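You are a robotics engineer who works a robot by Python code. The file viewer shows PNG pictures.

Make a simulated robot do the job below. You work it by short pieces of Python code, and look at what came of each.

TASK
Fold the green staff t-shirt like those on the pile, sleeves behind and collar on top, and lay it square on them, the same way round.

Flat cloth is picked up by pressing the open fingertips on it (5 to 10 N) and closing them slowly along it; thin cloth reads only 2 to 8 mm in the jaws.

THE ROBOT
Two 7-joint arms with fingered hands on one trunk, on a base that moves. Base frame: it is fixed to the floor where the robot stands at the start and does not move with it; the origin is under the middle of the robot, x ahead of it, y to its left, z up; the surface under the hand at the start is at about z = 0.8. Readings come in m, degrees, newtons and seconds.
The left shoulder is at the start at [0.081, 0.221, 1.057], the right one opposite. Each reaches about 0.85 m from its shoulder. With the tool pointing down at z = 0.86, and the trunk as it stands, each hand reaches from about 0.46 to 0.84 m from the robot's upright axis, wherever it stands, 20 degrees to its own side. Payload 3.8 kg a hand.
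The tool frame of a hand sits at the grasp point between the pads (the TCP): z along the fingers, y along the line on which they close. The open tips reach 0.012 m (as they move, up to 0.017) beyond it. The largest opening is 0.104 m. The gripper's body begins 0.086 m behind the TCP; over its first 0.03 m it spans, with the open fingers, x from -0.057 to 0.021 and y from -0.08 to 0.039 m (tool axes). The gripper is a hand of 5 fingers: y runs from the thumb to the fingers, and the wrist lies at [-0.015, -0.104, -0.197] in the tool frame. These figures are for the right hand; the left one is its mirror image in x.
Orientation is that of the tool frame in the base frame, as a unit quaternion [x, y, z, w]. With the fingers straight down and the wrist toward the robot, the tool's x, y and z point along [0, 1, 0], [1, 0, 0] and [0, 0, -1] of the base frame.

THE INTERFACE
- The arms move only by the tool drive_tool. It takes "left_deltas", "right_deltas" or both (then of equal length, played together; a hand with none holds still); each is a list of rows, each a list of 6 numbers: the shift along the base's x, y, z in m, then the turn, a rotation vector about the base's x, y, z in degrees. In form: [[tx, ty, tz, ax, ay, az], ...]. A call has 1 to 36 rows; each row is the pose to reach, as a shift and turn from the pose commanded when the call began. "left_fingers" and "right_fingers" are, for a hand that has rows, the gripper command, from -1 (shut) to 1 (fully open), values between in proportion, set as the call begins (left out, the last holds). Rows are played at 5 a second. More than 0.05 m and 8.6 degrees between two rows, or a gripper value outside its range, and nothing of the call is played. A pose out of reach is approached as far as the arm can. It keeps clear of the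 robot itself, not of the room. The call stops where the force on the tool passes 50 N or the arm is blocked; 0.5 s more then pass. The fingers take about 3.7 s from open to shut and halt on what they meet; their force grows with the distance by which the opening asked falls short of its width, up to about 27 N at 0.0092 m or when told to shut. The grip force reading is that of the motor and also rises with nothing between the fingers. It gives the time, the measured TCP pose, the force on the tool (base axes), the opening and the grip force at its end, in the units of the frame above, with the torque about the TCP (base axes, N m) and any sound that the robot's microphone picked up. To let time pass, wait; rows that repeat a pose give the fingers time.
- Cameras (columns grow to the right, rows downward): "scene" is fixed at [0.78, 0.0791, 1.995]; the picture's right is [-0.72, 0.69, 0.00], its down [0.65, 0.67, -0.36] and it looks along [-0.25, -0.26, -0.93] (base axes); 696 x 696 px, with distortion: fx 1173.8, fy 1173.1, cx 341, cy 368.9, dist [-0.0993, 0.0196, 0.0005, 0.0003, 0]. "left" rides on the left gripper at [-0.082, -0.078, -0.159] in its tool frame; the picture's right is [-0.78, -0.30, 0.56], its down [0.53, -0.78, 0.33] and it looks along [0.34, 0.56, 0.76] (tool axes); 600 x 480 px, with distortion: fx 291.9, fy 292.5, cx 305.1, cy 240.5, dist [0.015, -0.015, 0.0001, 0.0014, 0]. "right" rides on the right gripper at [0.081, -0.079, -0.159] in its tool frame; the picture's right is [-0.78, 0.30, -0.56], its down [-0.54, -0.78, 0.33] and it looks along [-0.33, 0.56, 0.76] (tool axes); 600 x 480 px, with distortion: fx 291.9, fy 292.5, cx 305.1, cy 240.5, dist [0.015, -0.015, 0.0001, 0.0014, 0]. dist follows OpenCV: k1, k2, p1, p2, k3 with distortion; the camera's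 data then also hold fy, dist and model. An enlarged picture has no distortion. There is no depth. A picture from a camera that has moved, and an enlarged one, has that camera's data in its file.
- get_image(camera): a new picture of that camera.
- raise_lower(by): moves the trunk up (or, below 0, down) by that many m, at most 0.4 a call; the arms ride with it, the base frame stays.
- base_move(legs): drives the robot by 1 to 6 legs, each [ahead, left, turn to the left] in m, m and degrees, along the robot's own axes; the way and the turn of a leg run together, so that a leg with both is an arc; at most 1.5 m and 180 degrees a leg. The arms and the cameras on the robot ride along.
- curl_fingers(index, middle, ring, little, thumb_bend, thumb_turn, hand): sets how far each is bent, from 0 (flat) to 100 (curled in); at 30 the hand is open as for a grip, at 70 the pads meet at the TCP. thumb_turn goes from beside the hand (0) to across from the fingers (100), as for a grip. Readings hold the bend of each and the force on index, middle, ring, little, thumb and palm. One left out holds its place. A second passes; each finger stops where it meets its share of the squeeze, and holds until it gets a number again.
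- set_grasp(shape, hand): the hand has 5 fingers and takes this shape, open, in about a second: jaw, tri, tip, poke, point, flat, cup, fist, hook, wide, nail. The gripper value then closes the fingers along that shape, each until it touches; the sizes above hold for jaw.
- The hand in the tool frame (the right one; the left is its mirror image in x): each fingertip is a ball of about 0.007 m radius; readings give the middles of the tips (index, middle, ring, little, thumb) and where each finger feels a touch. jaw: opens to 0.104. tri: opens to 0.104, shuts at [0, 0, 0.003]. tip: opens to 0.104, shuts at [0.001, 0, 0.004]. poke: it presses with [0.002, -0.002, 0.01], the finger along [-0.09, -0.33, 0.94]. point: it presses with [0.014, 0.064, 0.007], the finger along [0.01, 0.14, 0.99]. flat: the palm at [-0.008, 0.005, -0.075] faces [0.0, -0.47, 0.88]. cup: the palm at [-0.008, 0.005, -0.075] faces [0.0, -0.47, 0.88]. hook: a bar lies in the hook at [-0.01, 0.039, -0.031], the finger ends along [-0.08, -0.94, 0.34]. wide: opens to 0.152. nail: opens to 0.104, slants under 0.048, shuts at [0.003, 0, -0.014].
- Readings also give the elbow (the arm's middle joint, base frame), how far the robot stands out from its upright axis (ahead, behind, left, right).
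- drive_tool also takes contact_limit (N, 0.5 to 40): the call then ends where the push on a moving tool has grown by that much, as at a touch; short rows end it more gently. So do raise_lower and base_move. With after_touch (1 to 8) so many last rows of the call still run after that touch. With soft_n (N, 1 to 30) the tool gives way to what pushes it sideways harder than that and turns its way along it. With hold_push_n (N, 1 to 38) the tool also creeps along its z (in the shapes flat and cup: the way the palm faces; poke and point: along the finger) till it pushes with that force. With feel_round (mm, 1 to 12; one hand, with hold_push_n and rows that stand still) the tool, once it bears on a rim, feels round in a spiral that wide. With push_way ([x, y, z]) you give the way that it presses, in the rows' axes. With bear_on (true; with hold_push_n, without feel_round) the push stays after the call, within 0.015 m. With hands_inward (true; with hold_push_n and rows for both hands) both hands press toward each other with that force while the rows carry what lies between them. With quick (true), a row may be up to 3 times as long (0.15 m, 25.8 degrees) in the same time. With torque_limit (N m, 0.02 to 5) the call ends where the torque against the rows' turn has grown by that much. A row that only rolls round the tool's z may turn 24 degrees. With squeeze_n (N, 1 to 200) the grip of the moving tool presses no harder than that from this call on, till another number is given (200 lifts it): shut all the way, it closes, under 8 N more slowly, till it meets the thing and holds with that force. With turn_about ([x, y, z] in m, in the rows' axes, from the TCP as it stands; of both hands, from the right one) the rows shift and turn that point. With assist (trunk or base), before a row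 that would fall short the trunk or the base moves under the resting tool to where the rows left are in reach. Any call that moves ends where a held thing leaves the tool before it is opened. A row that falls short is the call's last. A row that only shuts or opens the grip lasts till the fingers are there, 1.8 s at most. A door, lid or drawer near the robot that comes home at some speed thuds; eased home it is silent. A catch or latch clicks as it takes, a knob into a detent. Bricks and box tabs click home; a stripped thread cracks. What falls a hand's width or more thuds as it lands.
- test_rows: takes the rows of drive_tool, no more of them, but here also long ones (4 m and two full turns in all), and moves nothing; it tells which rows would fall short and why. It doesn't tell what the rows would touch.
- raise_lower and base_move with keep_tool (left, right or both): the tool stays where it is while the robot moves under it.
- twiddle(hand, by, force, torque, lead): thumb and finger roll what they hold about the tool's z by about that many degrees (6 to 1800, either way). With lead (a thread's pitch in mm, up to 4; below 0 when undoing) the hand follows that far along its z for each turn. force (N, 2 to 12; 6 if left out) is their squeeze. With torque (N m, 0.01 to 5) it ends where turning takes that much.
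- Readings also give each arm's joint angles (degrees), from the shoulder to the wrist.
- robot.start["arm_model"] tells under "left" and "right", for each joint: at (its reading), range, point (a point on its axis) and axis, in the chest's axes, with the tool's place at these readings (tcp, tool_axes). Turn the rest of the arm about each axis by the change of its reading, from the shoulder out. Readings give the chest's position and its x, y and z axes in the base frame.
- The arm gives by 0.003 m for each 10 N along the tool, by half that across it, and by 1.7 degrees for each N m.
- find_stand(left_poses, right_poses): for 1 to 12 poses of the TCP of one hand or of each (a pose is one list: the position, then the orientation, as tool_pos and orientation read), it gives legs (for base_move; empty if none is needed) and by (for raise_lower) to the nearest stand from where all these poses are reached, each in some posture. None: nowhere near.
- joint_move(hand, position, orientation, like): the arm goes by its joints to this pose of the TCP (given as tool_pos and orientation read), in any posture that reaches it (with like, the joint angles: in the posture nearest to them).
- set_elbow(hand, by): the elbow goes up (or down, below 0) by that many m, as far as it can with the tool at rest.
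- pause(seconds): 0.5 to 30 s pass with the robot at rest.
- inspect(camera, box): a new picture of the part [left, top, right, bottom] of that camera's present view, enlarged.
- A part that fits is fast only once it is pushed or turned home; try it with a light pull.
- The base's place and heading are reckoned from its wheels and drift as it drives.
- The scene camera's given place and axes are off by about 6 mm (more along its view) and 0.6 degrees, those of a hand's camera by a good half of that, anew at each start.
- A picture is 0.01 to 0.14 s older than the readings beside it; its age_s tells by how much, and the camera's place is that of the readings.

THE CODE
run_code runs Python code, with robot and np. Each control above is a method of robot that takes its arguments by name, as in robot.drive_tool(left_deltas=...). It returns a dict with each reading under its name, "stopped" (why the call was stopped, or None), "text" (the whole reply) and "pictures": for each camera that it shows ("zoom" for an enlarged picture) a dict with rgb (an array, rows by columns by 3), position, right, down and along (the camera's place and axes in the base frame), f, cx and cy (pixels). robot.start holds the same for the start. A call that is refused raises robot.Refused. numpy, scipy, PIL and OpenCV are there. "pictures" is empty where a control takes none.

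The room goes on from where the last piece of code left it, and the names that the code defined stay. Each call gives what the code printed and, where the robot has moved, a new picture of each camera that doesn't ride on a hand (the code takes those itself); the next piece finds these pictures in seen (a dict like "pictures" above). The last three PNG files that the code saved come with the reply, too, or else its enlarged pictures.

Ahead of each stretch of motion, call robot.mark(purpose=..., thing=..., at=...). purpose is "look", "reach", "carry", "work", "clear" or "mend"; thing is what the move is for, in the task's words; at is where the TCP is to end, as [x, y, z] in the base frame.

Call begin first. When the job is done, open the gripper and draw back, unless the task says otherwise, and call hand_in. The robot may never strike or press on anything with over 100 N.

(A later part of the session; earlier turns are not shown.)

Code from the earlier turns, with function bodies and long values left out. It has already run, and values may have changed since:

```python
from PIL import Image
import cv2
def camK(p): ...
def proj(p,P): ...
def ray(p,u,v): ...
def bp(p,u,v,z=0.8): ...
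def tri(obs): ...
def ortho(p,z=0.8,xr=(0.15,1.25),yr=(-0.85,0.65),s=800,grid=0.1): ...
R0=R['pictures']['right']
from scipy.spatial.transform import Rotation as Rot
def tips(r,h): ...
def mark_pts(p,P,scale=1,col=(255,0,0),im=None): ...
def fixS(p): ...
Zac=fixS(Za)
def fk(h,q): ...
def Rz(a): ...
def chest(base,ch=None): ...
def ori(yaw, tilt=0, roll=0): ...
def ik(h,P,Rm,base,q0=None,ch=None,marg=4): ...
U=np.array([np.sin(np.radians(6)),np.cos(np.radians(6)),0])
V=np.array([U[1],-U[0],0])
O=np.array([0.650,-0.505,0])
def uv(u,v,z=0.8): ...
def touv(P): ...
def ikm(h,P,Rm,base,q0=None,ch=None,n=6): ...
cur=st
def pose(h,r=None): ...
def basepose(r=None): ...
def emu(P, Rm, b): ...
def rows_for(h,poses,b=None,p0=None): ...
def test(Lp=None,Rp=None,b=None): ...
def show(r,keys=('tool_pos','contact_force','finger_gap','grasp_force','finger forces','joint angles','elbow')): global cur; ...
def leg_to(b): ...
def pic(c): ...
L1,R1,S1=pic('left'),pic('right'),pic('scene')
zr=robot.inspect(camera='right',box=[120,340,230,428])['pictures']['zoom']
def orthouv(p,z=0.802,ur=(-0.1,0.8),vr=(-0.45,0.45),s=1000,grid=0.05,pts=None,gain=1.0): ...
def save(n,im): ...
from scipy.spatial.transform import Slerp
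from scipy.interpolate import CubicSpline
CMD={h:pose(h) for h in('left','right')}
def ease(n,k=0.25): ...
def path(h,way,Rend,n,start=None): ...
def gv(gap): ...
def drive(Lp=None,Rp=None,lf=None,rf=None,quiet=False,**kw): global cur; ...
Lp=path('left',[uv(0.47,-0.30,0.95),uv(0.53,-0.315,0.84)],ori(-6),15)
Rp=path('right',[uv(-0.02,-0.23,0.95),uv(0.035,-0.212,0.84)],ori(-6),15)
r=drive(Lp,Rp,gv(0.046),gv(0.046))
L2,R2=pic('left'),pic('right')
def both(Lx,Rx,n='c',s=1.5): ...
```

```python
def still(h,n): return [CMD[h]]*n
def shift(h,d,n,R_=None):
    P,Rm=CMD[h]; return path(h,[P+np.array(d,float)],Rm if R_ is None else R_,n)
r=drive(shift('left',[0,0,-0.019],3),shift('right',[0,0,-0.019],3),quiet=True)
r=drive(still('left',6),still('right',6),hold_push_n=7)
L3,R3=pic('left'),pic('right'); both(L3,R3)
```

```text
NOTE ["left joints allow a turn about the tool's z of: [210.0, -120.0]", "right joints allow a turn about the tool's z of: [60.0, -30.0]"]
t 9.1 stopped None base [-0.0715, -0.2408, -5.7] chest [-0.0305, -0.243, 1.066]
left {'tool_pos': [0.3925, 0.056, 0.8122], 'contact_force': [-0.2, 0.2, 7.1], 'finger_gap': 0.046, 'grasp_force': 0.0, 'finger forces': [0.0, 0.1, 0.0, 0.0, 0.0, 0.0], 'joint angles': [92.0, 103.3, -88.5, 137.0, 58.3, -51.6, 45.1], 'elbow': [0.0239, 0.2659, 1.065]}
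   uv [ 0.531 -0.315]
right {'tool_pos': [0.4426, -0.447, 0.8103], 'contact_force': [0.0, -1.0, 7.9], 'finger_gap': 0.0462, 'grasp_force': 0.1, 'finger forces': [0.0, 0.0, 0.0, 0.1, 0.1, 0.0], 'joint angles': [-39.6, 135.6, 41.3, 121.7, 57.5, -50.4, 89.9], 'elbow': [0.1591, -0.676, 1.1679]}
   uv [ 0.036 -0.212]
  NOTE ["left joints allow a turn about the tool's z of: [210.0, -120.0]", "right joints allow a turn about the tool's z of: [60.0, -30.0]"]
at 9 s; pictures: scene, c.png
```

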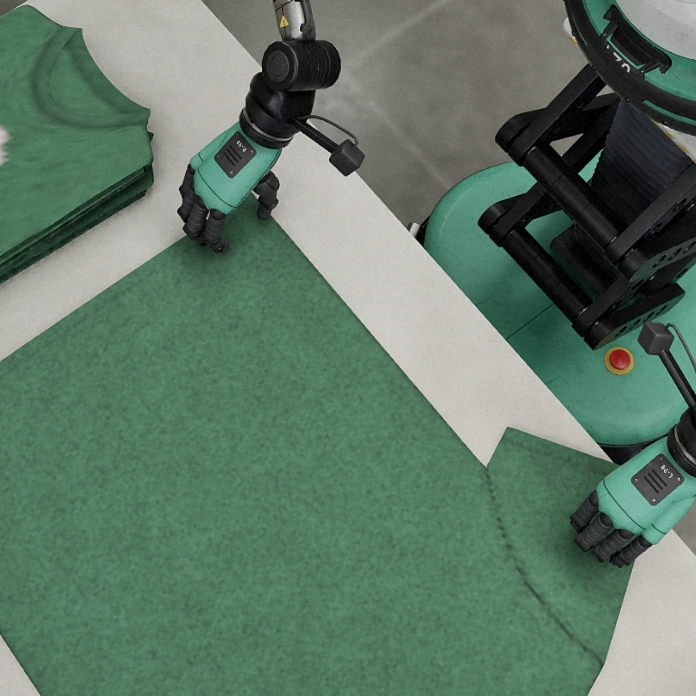

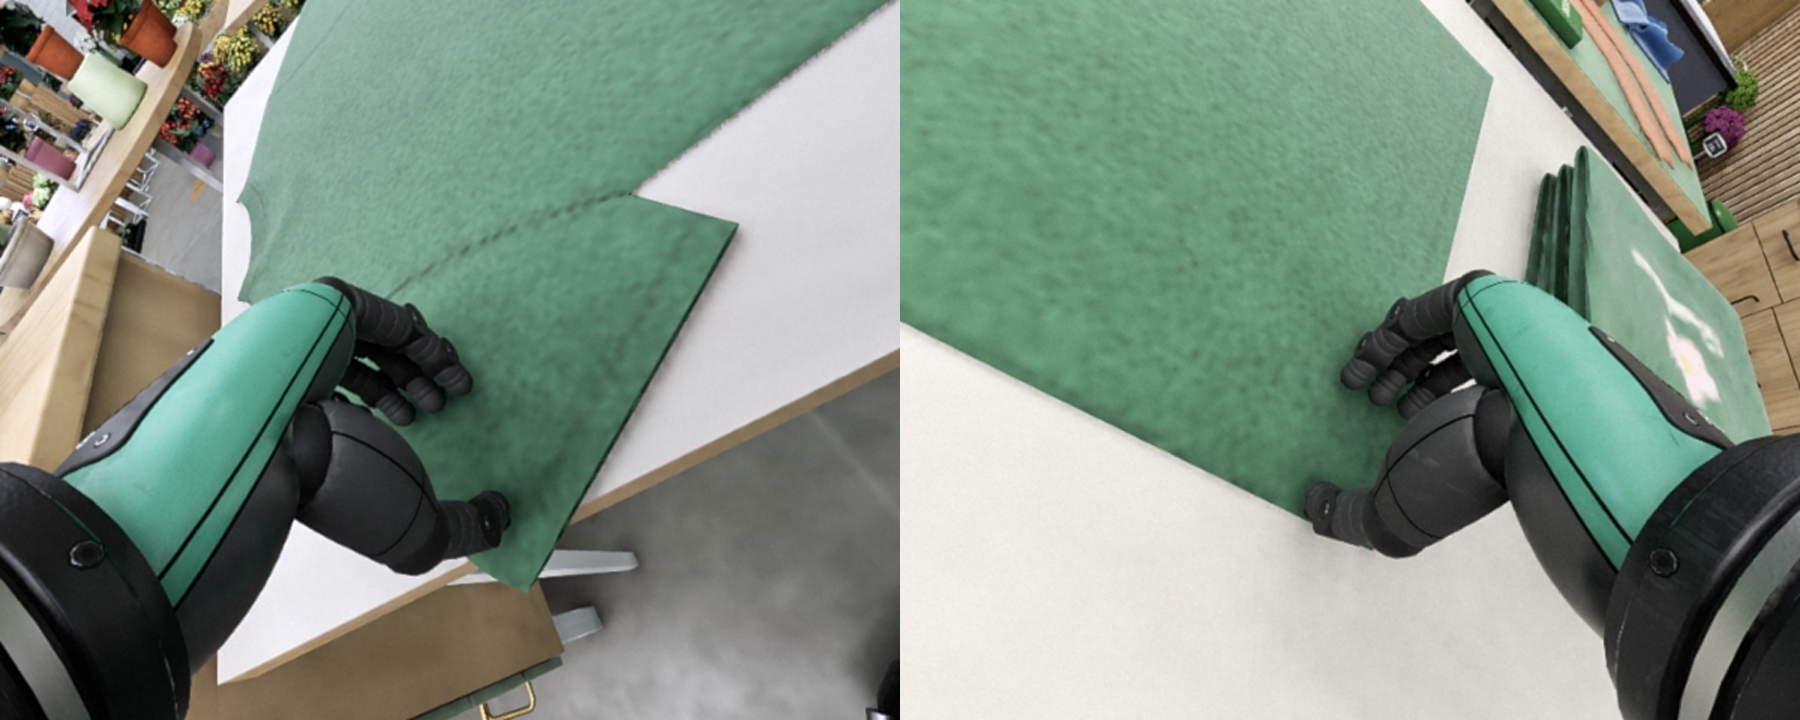

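```python
def slide(h,d,n,m):
    P,Rm=CMD[h]; return [(P+np.array(d)*min(1,(i+1)/n),Rm) for i in range(n+m)]
for h in('left','right'): CMD[h]=(CMD[h][0],ori(-6))
robot.mark(purpose='work',thing='pinch up the near side of the green t-shirt',at=uv(0.531,-0.297,0.812).tolist())
r=drive(slide('left',0.018*V,8,4),slide('right',0.018*V,8,4),-1,-1,hold_push_n=7)
print(r['left_fingertips'],r['right_fingertips'])
L4,R4=pic('left'),pic('right'); both(L4,R4)
zl=robot.inspect(camera='left',box=[220,200,400,380])['pictures']['zoom'];zr=robot.inspect(camera='right',box=[200,200,380,380])['pictures']['zoom']
both(zl,zr,'d',1.3)
```

```text
t 12.0 stopped None base [-0.0715, -0.2408, -5.7] chest [-0.0306, -0.2428, 1.0657]
left {'tool_pos': [0.4094, 0.054, 0.8133], 'contact_force': [-1.1, 0.1, 6.7], 'finger_gap': 0.0, 'grasp_force': 26.8, 'finger forces': [0.0, 0.1, 0.0, 0.0, 0.0, 0.1], 'joint angles': [92.0, 99.7, -87.4, 133.8, 59.2, -52.6, 44.9], 'elbow': [0.0421, 0.2659, 1.0619]}
   uv [ 0.531 -0.298]
right {'tool_pos': [0.4606, -0.4478, 0.8107], 'contact_force': [-1.5, 0.6, 5.9], 'finger_gap': 0.0, 'grasp_force': 27.1, 'finger forces': [0.0, 0.0, 0.0, 0.0, 0.0, 0.1], 'joint angles': [-40.6, 137.5, 41.9, 117.7, 59.7, -48.6, 87.7], 'elbow': [0.1671, -0.6689, 1.1679]}
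   uv [ 0.037 -0.194]
  NOTE ["left joints allow a turn about the tool's z of: [210.0, -120.0]", "right joints allow a turn about the tool's z of: [50.0, -30.0]"]
[[-0.0062, 0.0034, 0.0042], [0.0092, 0.0029, 0.0039], [0.0273, -0.0002, 0.0001], [0.0429, 0.0013, -0.012], [0.0001, -0.0106, 0.0049]] [[0.0042, 0.0035, 0.004], [-0.0112, 0.0029, 0.0029], [-0.0282, 0.0001, 0.0002], [-0.0428, 0.0012, -0.0116], [-0.0005, -0.01, 0.0027]]
at 12 s; pictures: scene, c.png, d.png
```

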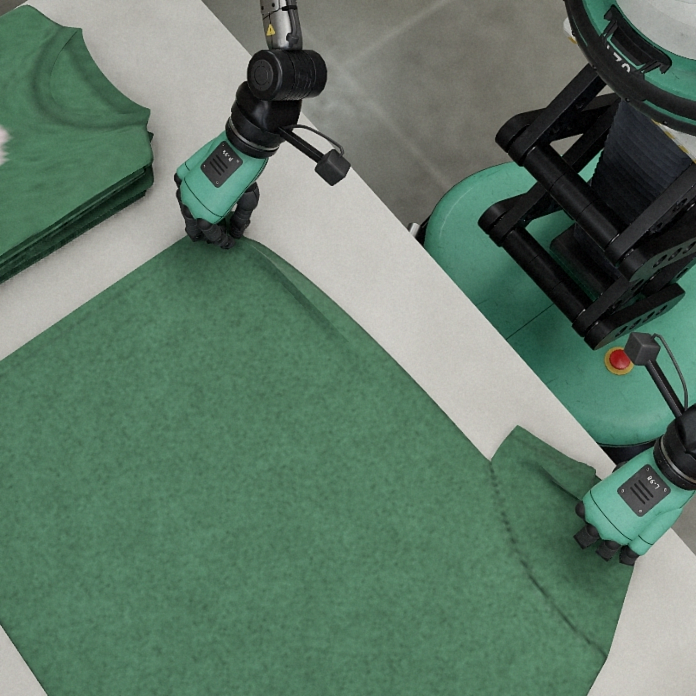

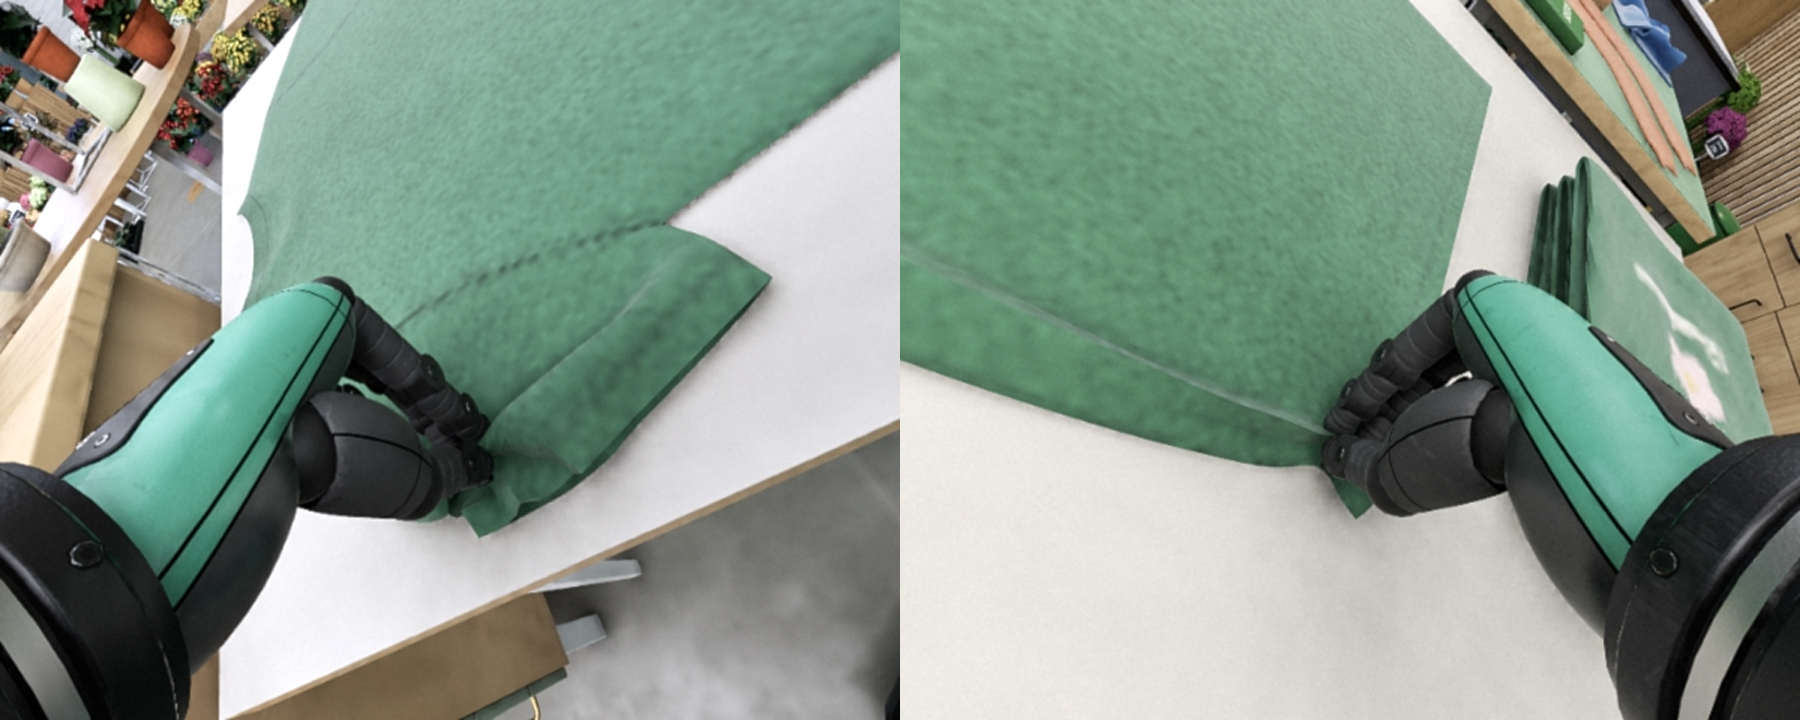

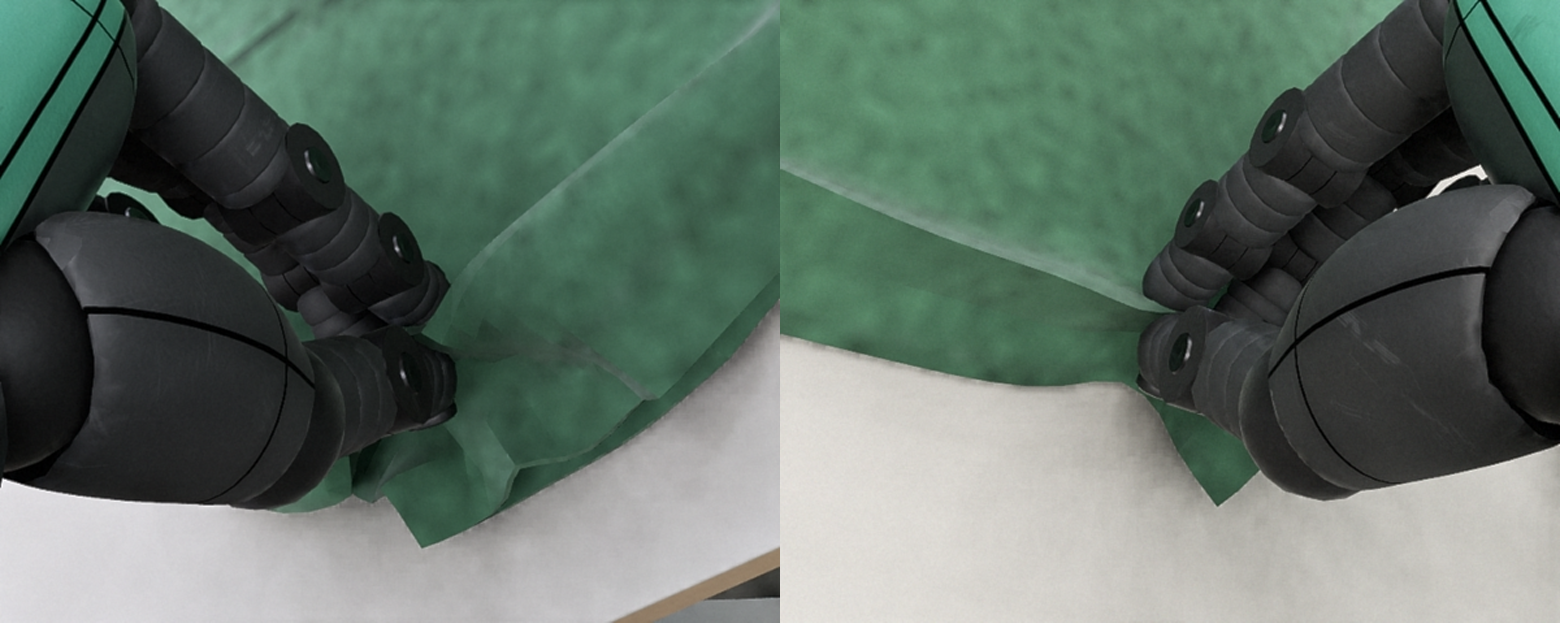

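```python
for h in('left','right'): CMD[h]=(CMD[h][0],ori(-6))
robot.mark(purpose='work',thing='fold the near side and sleeve of the green t-shirt onto its back',at=uv(0.531,0.01,0.83).tolist())
Lp=path('left',[uv(0.531,-0.278,0.855),uv(0.531,-0.225,0.905)],ori(-6),8)
Rp=path('right',[uv(0.037,-0.188,0.83),uv(0.037,-0.168,0.852)],ori(-6),8)
r=drive(Lp,Rp)
L4,R4=pic('left'),pic('right'); both(L4,R4)
```

```text
t 15.0 stopped None base [-0.0715, -0.2408, -5.7] chest [-0.0297, -0.2429, 1.0672]
left {'tool_pos': [0.482, 0.0471, 0.9023], 'contact_force': [-0.1, 0.0, -0.2], 'finger_gap': 0.0, 'grasp_force': 27.5, 'finger forces': [0.0, 0.1, 0.1, 0.0, 0.0, 0.0], 'joint angles': [98.5, 86.0, -76.5, 119.4, 72.2, -66.3, 36.7], 'elbow': [0.1091, 0.256, 1.0589]}
   uv [ 0.532 -0.225]
right {'tool_pos': [0.4869, -0.4519, 0.8484], 'contact_force': [-0.2, 0.4, 0.0], 'finger_gap': 0.0, 'grasp_force': 27.0, 'finger forces': [0.0, 0.0, 0.1, 0.0, 0.0, 0.0], 'joint angles': [-40.8, 136.7, 47.3, 112.3, 68.0, -50.7, 77.6], 'elbow': [0.165, -0.6701, 1.1711]}
   uv [ 0.036 -0.168]
  NOTE ["left joints allow a turn about the tool's z of: [190.0, -150.0]", "right joints allow a turn about the tool's z of: [50.0, -120.0]"]
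at 15 s; pictures: scene, c.png
```

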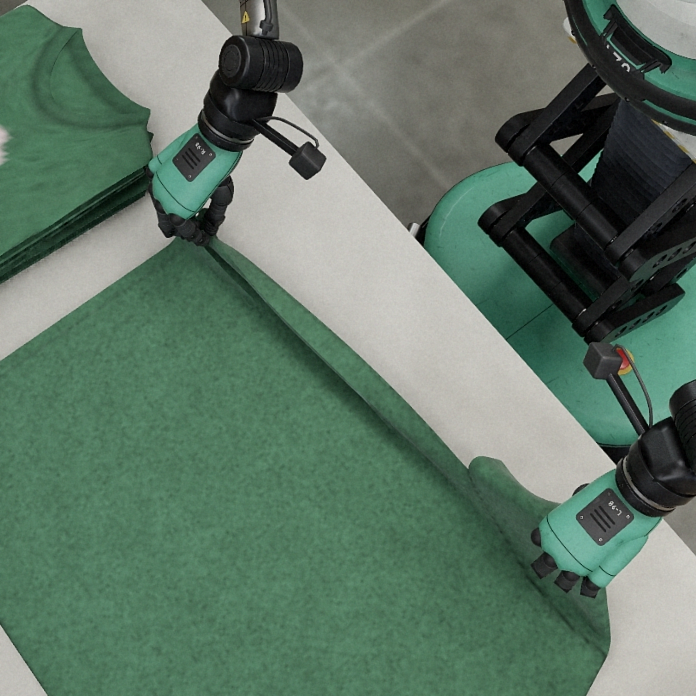

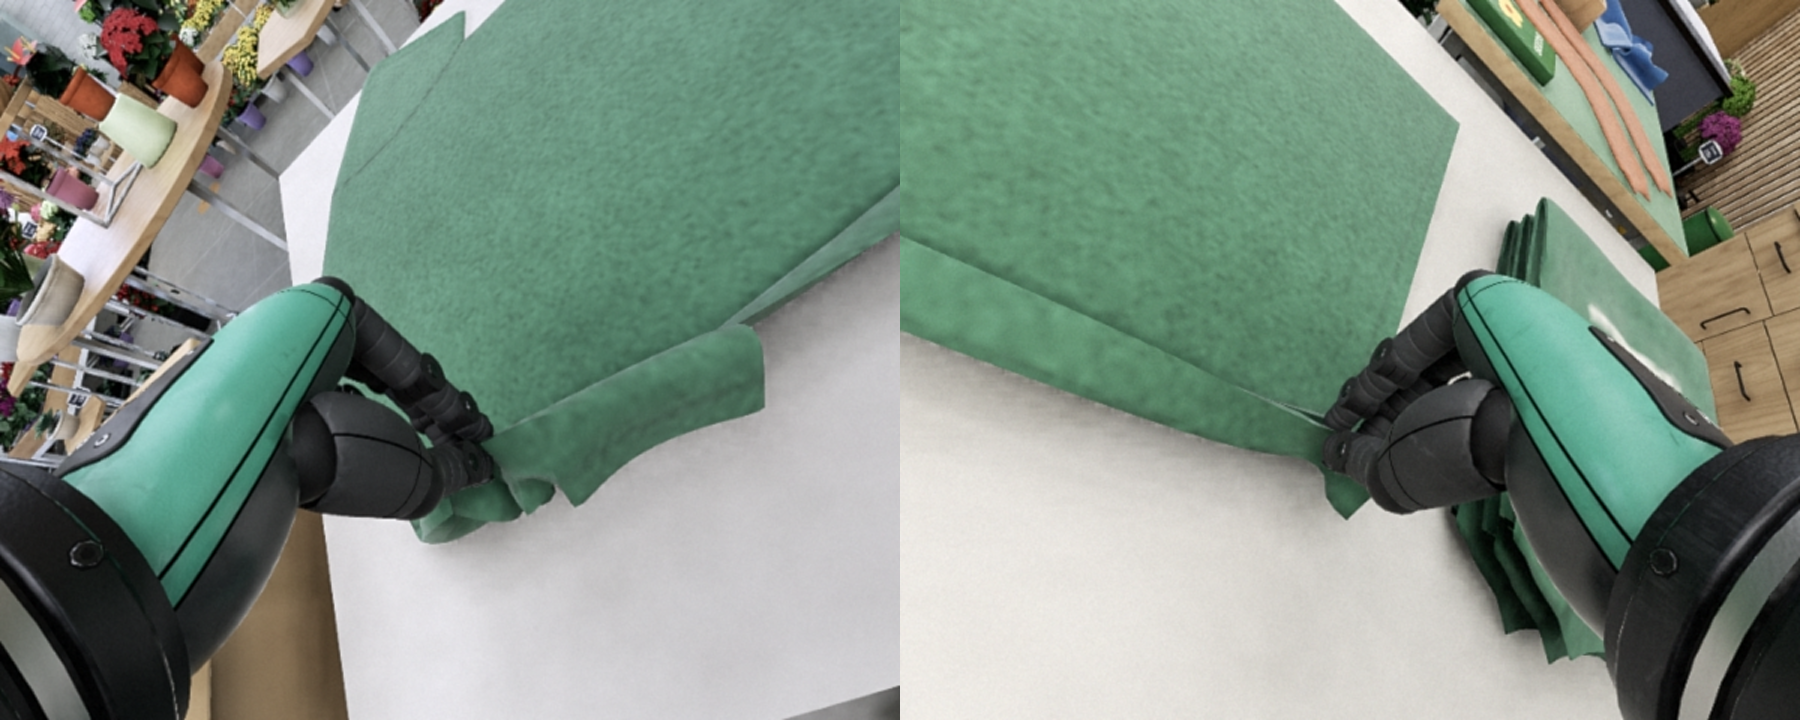

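```python
Lp=path('left',[uv(0.531,-0.14,0.932),uv(0.531,-0.06,0.905),uv(0.531,-0.015,0.85)],ori(-6),14)
Rp=path('right',[uv(0.037,-0.14,0.858),uv(0.037,-0.115,0.85),uv(0.037,-0.10,0.835)],ori(-6),14)
r=drive(Lp,Rp)
L4,R4,S4=pic('left'),pic('right'),pic('scene'); both(L4,R4)
save('a',orthouv(S4,z=0.808,vr=(-0.35,0.3),s=1200))
```

```text
t 18.4 stopped None base [-0.0715, -0.2408, -5.7] chest [-0.0291, -0.2429, 1.066]
left {'tool_pos': [0.6914, 0.025, 0.846], 'contact_force': [-0.2, -0.1, -0.2], 'finger_gap': 0.0, 'grasp_force': 26.7, 'finger forces': [0.0, 0.1, 0.0, 0.0, 0.0, 0.0], 'joint angles': [96.2, 45.8, -77.2, 61.4, 71.4, -57.7, 17.4], 'elbow': [0.272, 0.1389, 1.0299]}
   uv [ 0.531 -0.014]
right {'tool_pos': [0.5549, -0.459, 0.8309], 'contact_force': [-0.1, 0.2, 0.1], 'finger_gap': 0.0, 'grasp_force': 26.8, 'finger forces': [0.0, 0.0, 0.0, 0.0, 0.0, 0.1], 'joint angles': [-47.9, 144.7, 48.5, 95.0, 73.8, -44.6, 69.5], 'elbow': [0.2021, -0.64, 1.155]}
   uv [ 0.036 -0.099]
  NOTE ["left joints allow a turn about the tool's z of: [40.0, -80.0]", "right joints allow a turn about the tool's z of: [30.0, -80.0]"]
at 18 s; pictures: scene, c.png, a.png
```

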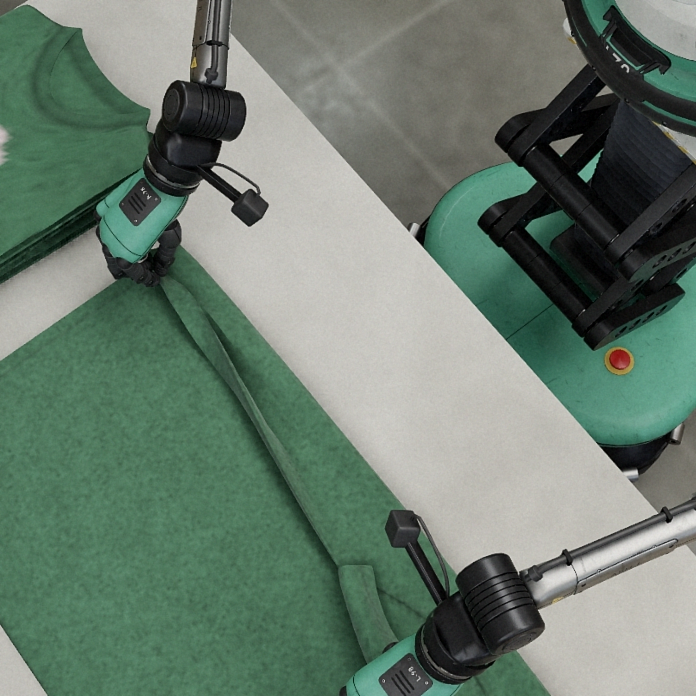

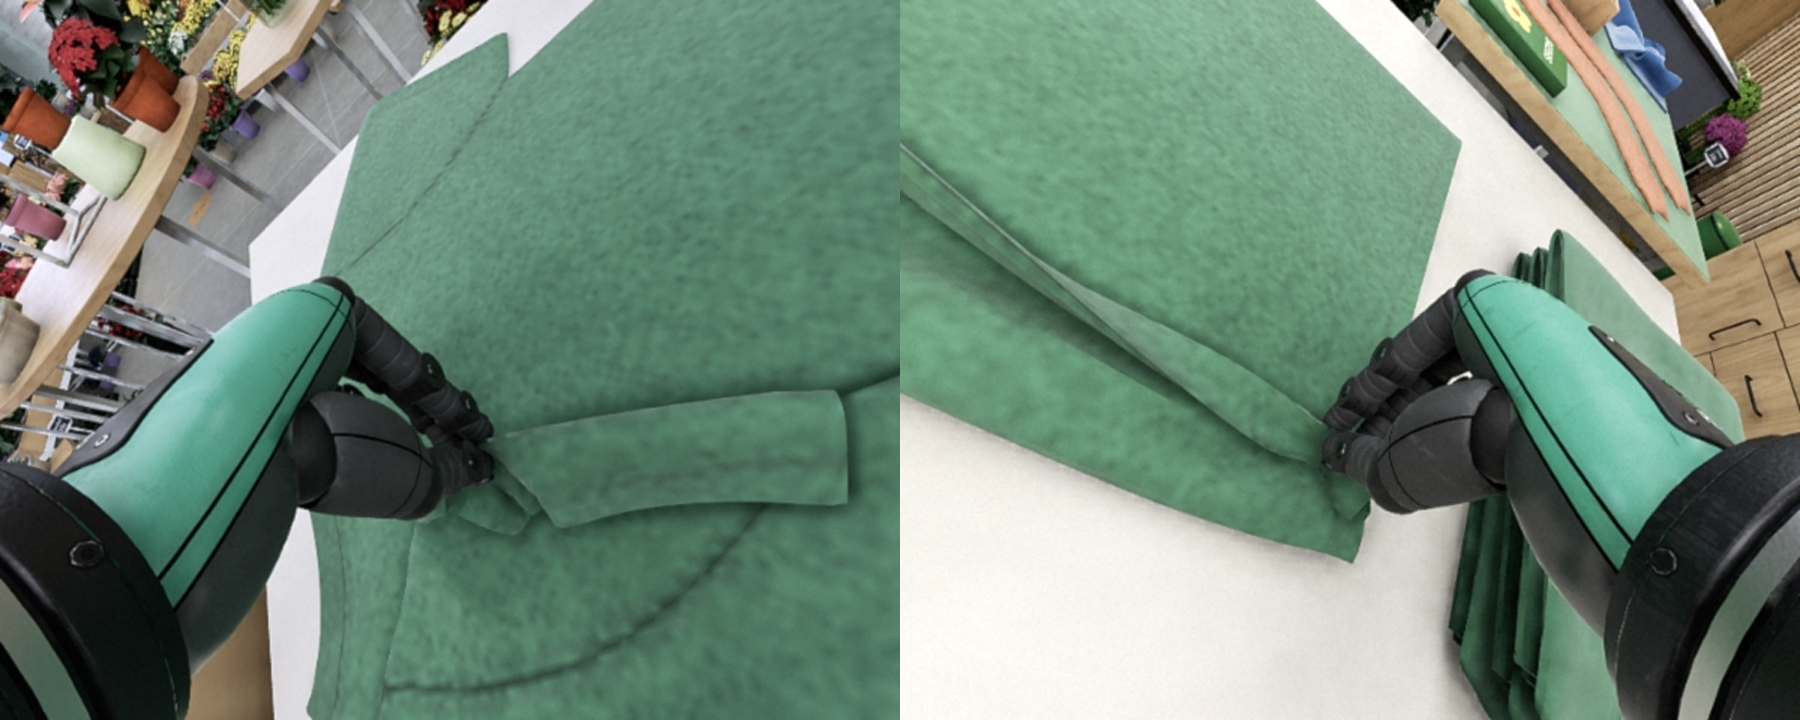

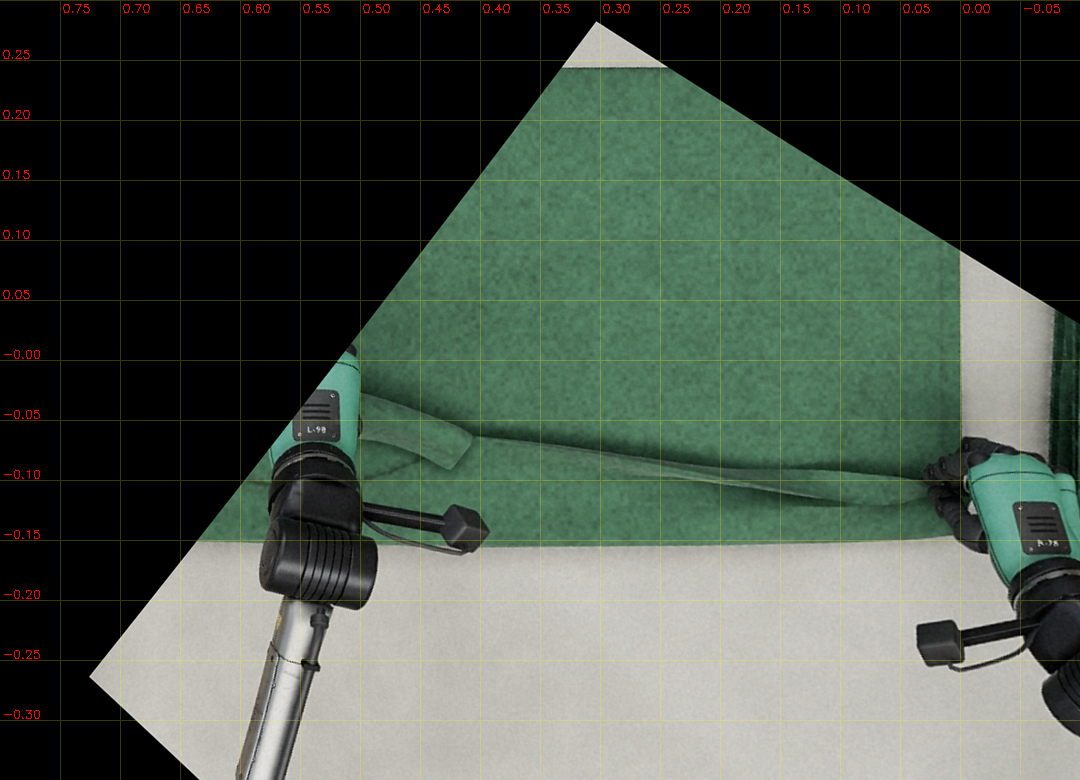

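```python
def sync():
    for h in('left','right'):
        CMD[h]=(pose(h)[0],CMD[h][1])
sync()
Lp=path('left',[uv(0.531,0.012,0.828)],ori(-6),5)
Rp=path('right',[uv(0.036,-0.082,0.824)],ori(-6),5)
r=drive(Lp,Rp)
S4=pic('scene');save('a',orthouv(S4,z=0.808,vr=(-0.35,0.3),s=1200))
Lp=[(uv(0.531,0.012+d,0.828+z),ori(-6)) for d,z in((.003,0),(.006,0),(.01,0),(.018,.001),(.028,.003),(.038,.008),(.046,.02),(.05,.04),(.048,.065),(.04,.09),(.035,.10))]
Rp=[(uv(0.036,-0.082+d,0.824+z),ori(-6)) for d,z in((.003,0),(.006,0),(.01,0),(.018,.001),(.028,.003),(.04,.008),(.05,.02),(.06,.04),(.07,.065),(.078,.09),(.08,.10))]
print(test(Lp,Rp))
```

```text
t 19.8 stopped None base [-0.0715, -0.2408, -5.7] chest [-0.0294, -0.2429, 1.0668]
left {'tool_pos': [0.7165, 0.0215, 0.8284], 'contact_force': [-0.6, -0.2, 0.0], 'finger_gap': 0.0, 'grasp_force': 26.9, 'finger forces': [0.1, 0.0, 0.0, 0.0, 0.1, 0.0], 'joint angles': [96.2, 38.5, -78.3, 48.9, 74.0, -54.5, 11.7], 'elbow': [0.291, 0.1071, 1.0279]}
   uv [0.531 0.011]
right {'tool_pos': [0.5715, -0.4608, 0.8235], 'contact_force': [-0.8, 0.3, 0.6], 'finger_gap': 0.0, 'grasp_force': 26.5, 'finger forces': [0.1, 0.0, 0.0, 0.0, 0.1, 0.0], 'joint angles': [-50.4, 146.8, 48.8, 90.1, 75.4, -43.0, 67.1], 'elbow': [0.2109, -0.632, 1.1489]}
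   uv [ 0.036 -0.083]
  NOTE ["left joints allow a turn about the tool's z of: [20.0, -60.0]", "right joints allow a turn about the tool's z of: [20.0, -70.0]"]
left hand would fall short: row 6, 7, 8, 9, 10, 11 (row 6: the arm is stretched; short by 0.003 m and 0.0 degrees; the last pose is in reach with the trunk moved by -0.05 m; with assist the robot looks for a place from which the rows are in reach)
right hand would fall short: row 7, 8, 9, 10, 11 (row 7: joint 1, 2 at its end (1 is at the shoulder); short by 0.005 m and 0.0 degrees; another posture of the arm reaches the last pose; with assist the robot looks for a place from which the rows are in reach)
at 20 s; pictures: scene, a.png
```

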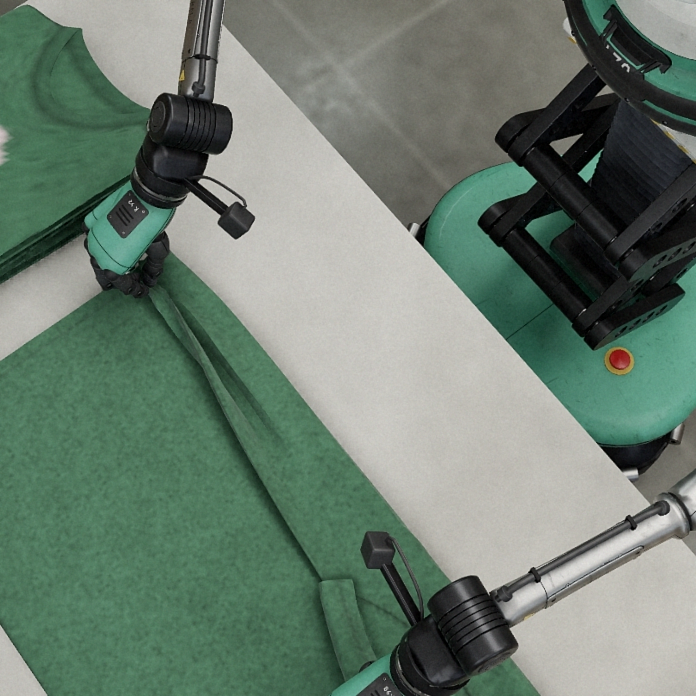

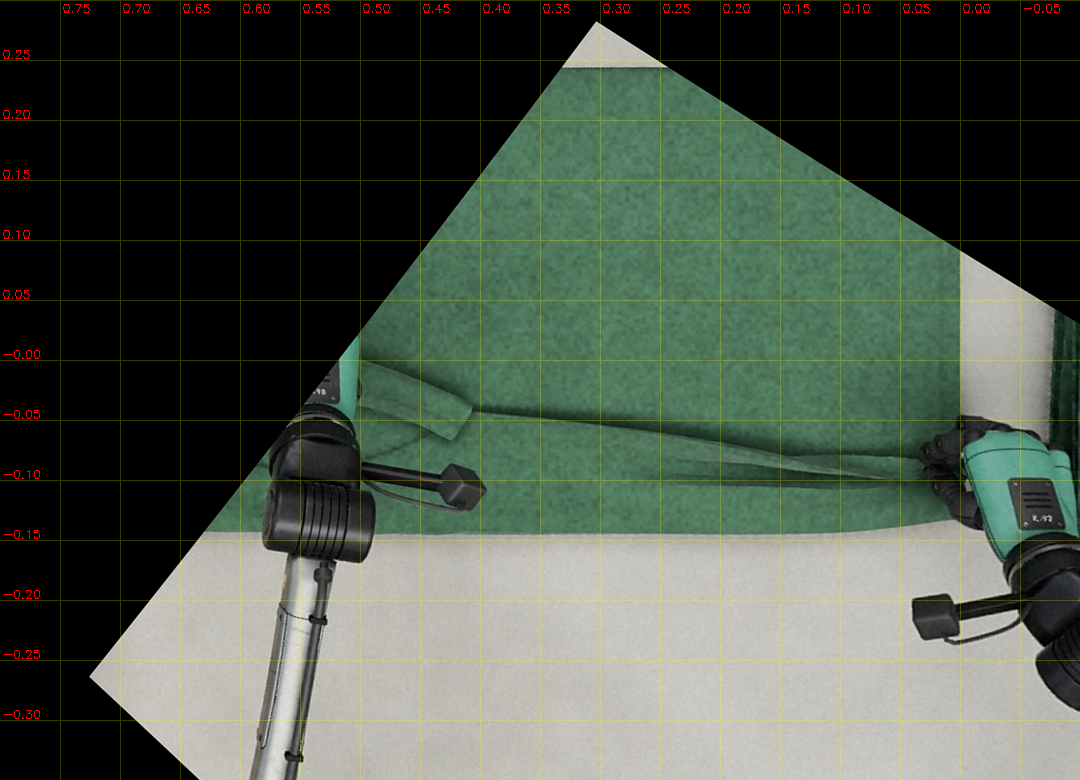

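```python
seq=((.002,0),(.004,0),(.007,0),(.011,0),(.016,.001),(.021,.003),(.026,.008),(.028,.02),(.026,.04),(.02,.06),(.014,.075),(.012,.08))
Lp=[(uv(0.531,0.012+d,0.828+z),ori(-6)) for d,z in seq]
Rp=[(uv(0.036,-0.082+d,0.824+z),ori(-6)) for d,z in seq]
t=test(Lp,Rp);print(t)
if t.startswith('every'):
    robot.mark(purpose='clear',thing='near side of the green t-shirt',at=Lp[-1][0].tolist())
    r=drive(Lp,Rp,gv(0.046),gv(0.046))
    L4,R4,S4=pic('left'),pic('right'),pic('scene'); both(L4,R4)
    save('a',orthouv(S4,z=0.808,vr=(-0.35,0.3),s=1200))
```

```text
every row is in reach
t 22.8 stopped None base [-0.0715, -0.2408, -5.7] chest [-0.0291, -0.243, 1.0663]
left {'tool_pos': [0.7291, 0.0206, 0.9082], 'contact_force': [-0.3, 0.2, -0.2], 'finger_gap': 0.0458, 'grasp_force': 0.0, 'finger forces': [0.0, 0.0, 0.1, 0.1, 0.0, 0.0], 'joint angles': [103.9, 33.7, -75.2, 40.5, 74.8, -62.3, 6.4], 'elbow': [0.3031, 0.084, 1.0612]}
   uv [0.531 0.024]
right {'tool_pos': [0.5837, -0.4625, 0.9037], 'contact_force': [0.0, -0.1, -0.1], 'finger_gap': 0.0462, 'grasp_force': 0.0, 'finger forces': [0.0, 0.0, 0.0, 0.0, 0.0, 0.0], 'joint angles': [-49.9, 143.9, 61.3, 86.4, 81.1, -54.4, 55.9], 'elbow': [0.2029, -0.6408, 1.1521]}
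   uv [ 0.035 -0.07 ]
  NOTE ["left joints allow a turn about the tool's z of: [20.0, -50.0]", "right joints allow a turn about the tool's z of: [20.0, -70.0]"]
at 23 s; pictures: scene, c.png, a.png
```

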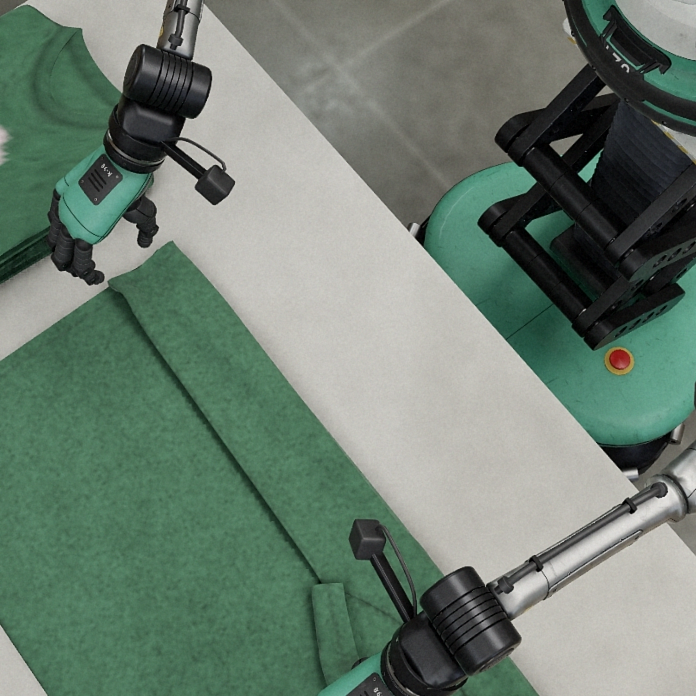

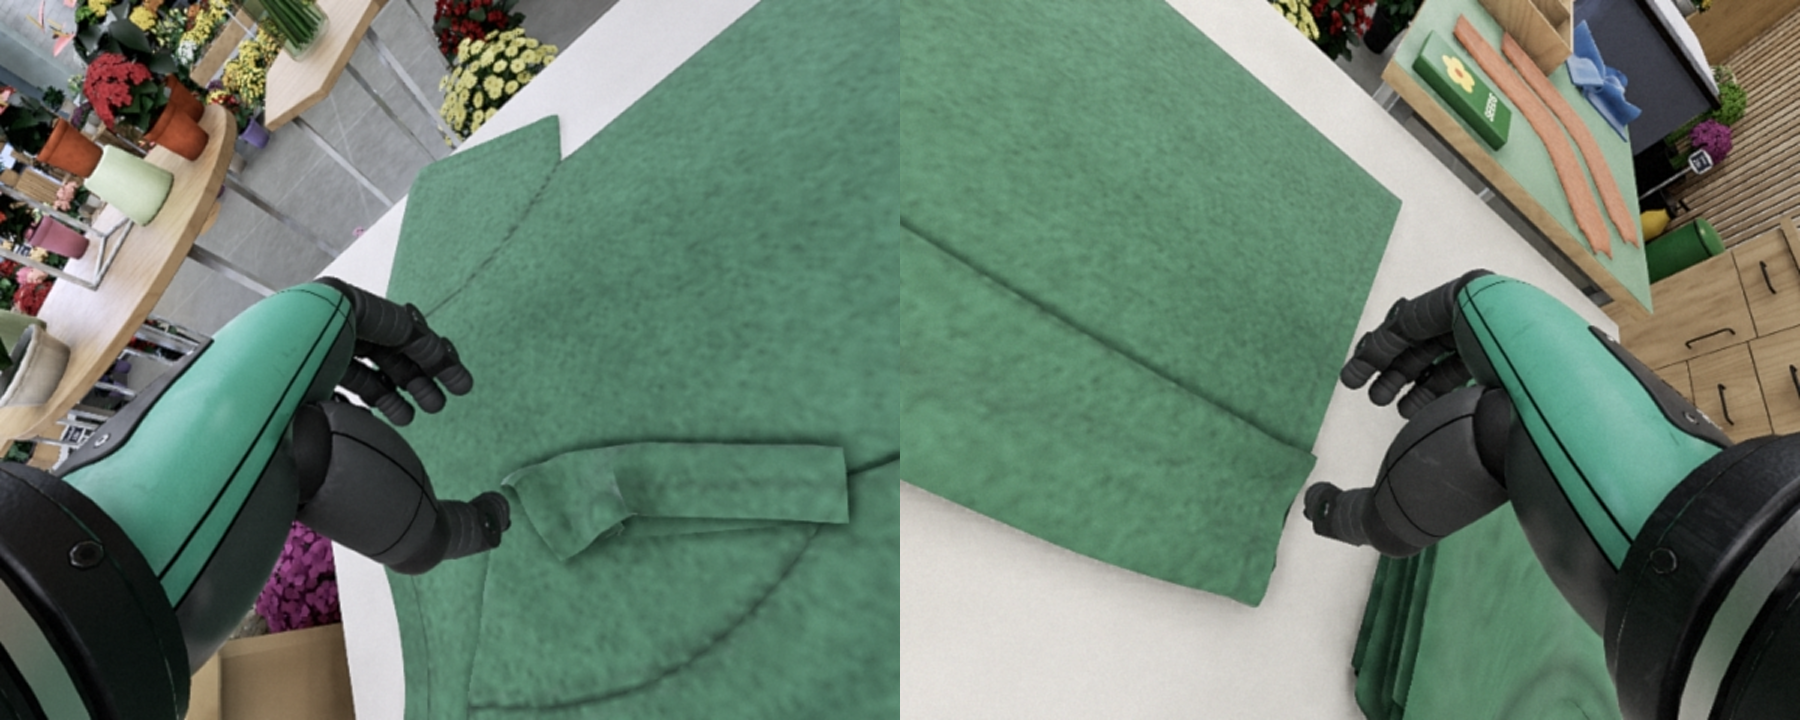

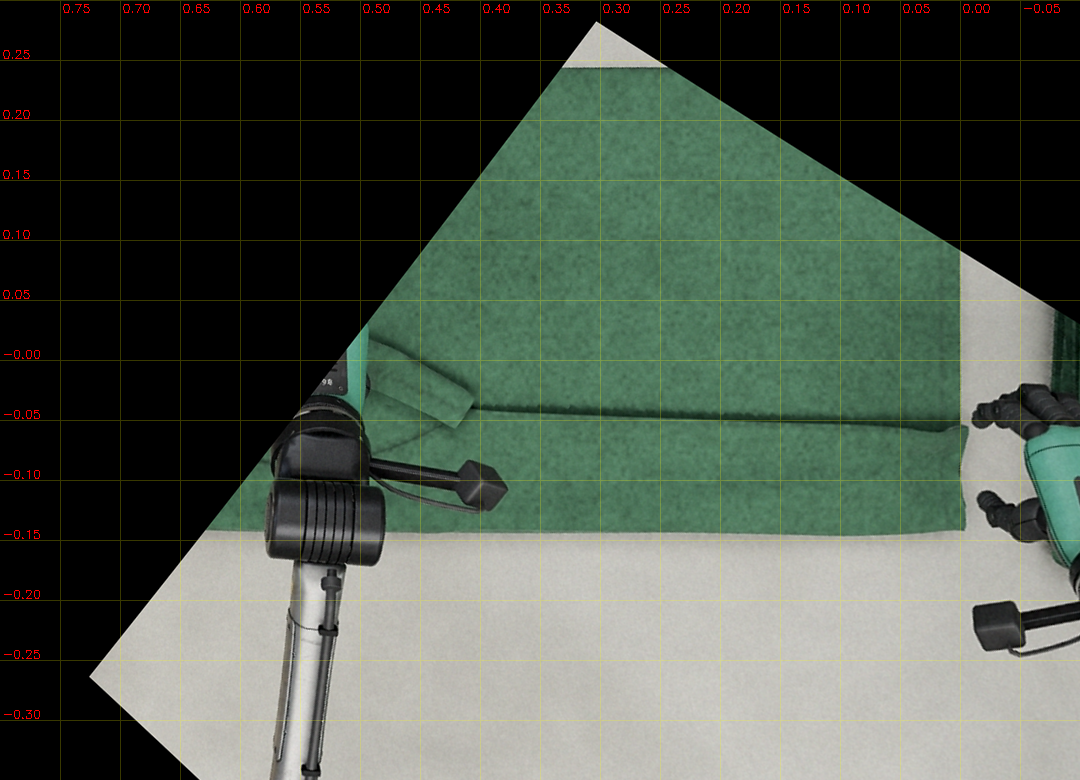

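```python
zt=fixS(robot.inspect(camera='scene',box=[436,0,696,260])['pictures']['zoom'])
def onmid(p,u,v,yoff=0):
    b=basepose(); n=Rz(b[2])@np.array([0,1,0.]); o=np.array([b[0],b[1],0])
    c,r=ray(p,u,v); t=(yoff-(c-o)@n)/(r@n); return np.round(Rz(-b[2])@(c+t*r-o),3)
for nm,px in dict(bracket=(622,48),disc=(604,82),bar_up=(560,195),bar_lo=(535,275),bellows=(615,190)).items(): print(nm,onmid(S4,*px))
save('b',orthouv(L4,z=0.803,ur=(0.2,0.8),vr=(-0.2,0.45),s=1200))
Lp=[(uv(0.53,0.305,0.85),ori(-6)),(uv(0.53,0.305,0.81),ori(-6)),(uv(0.53,0.14,0.93),ori(-6)),(uv(0.53,-0.03,0.83),ori(-6))]
Rp=[(uv(0.035,0.21,0.85),ori(-6)),(uv(0.035,0.21,0.81),ori(-6)),(uv(0.035,0.14,0.86),ori(-6)),(uv(0.035,0.06,0.82),ori(-6))]
for b in ((0.15,-0.21,-15),(0.17,-0.21,-15),(0.17,-0.21,-20),(0.19,-0.21,-15),(0.17,-0.24,-20)):
    print(b,test(Lp,None,b))
    q,e,a,pp=ikm('right',Rp[0][0],ori(-6),b,[88,23,-61,46,51,-60,21]); print('   right',round(e,3),np.round(q))
    q,e,a,pp=ikm('left',Lp[0][0],ori(-6),b,[88,23,-61,46,51,-60,21]); print('   left',round(e,3),np.round(q))
```

```text
bracket [0.14  0.    0.985]
disc [ 0.152 -0.     0.934]
bar_up [0.163 0.    0.697]
bar_lo [0.157 0.    0.453]
bellows [0.03  0.    0.565]
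(0.15, -0.21, -15) every row is in reach
   right 0.0 [ 92.  14. -63.  50.  50. -65.  24.]
   left 0.0 [ 97.  27. -55.  21.  58. -58.  -1.]
(0.17, -0.21, -15) every row is in reach
   right 0.0 [ 89.  19. -63.  60.  50. -68.  28.]
   left 0.0 [ 91.  37. -55.  42.  57. -62.   9.]
(0.17, -0.21, -20) every row is in reach
   right 0.0 [ 92.   9. -64.  50.  50. -65.  24.]
   left 0.0 [ 85.  47. -50.  51.  56. -64.  12.]
(0.19, -0.21, -15) every row is in reach
   right 0.0 [ 88.  23. -63.  68.  49. -70.  31.]
   left 0.0 [ 87.  43. -55.  54.  57. -64.  15.]
(0.17, -0.24, -20) every row is in reach
   right 0.0 [ 92.   7. -65.  51.  49. -66.  28.]
   left 0.0 [ 83.  48. -45.  50.  55. -64.   7.]
at 23 s; pictures: scene, b.png
```

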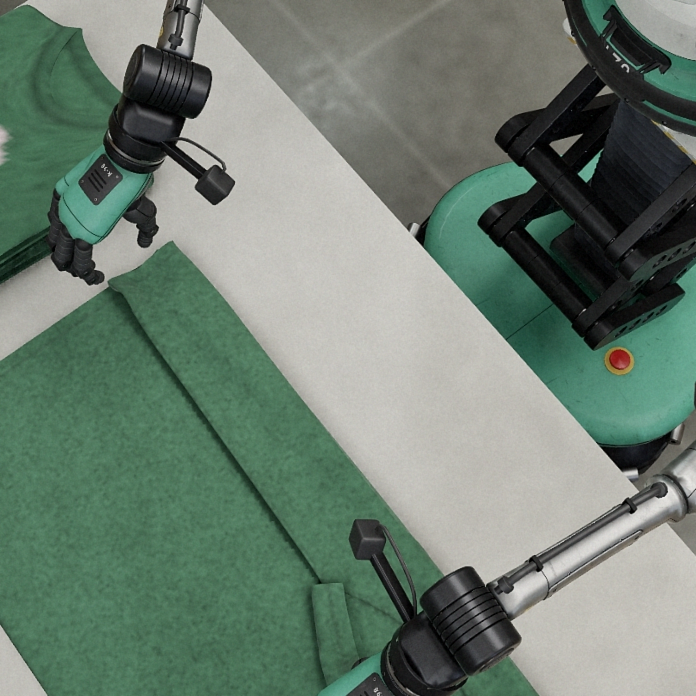

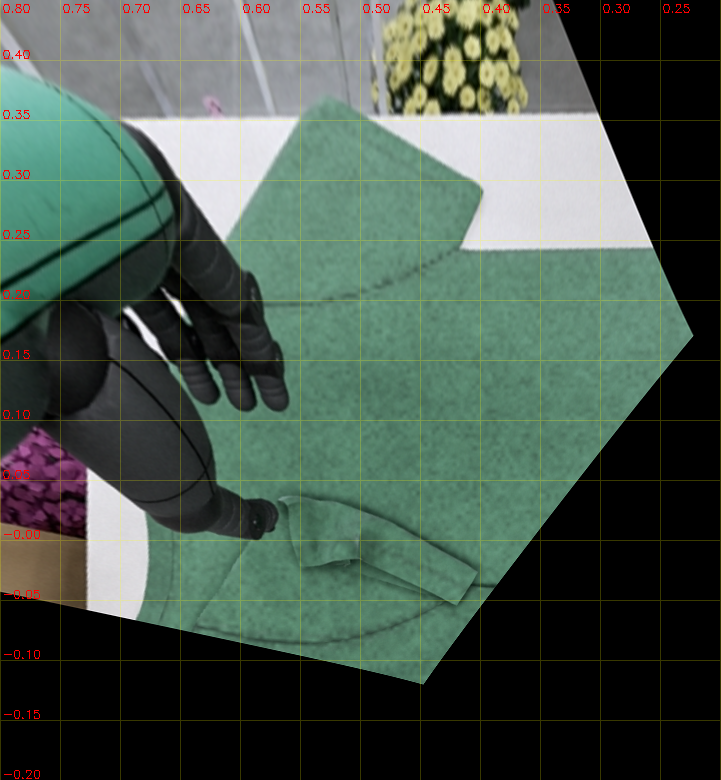

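```python
zt=fixS(robot.inspect(camera='scene',box=[466,60,696,360])['pictures']['zoom'])
save('a',zt['rgb'])
save('b',cv2.resize(L2['rgb'][220:480,150:600],None,fx=2.6,fy=2.6,interpolation=cv2.INTER_CUBIC))
```

```text
at 23 s; pictures: a.png, b.png
```

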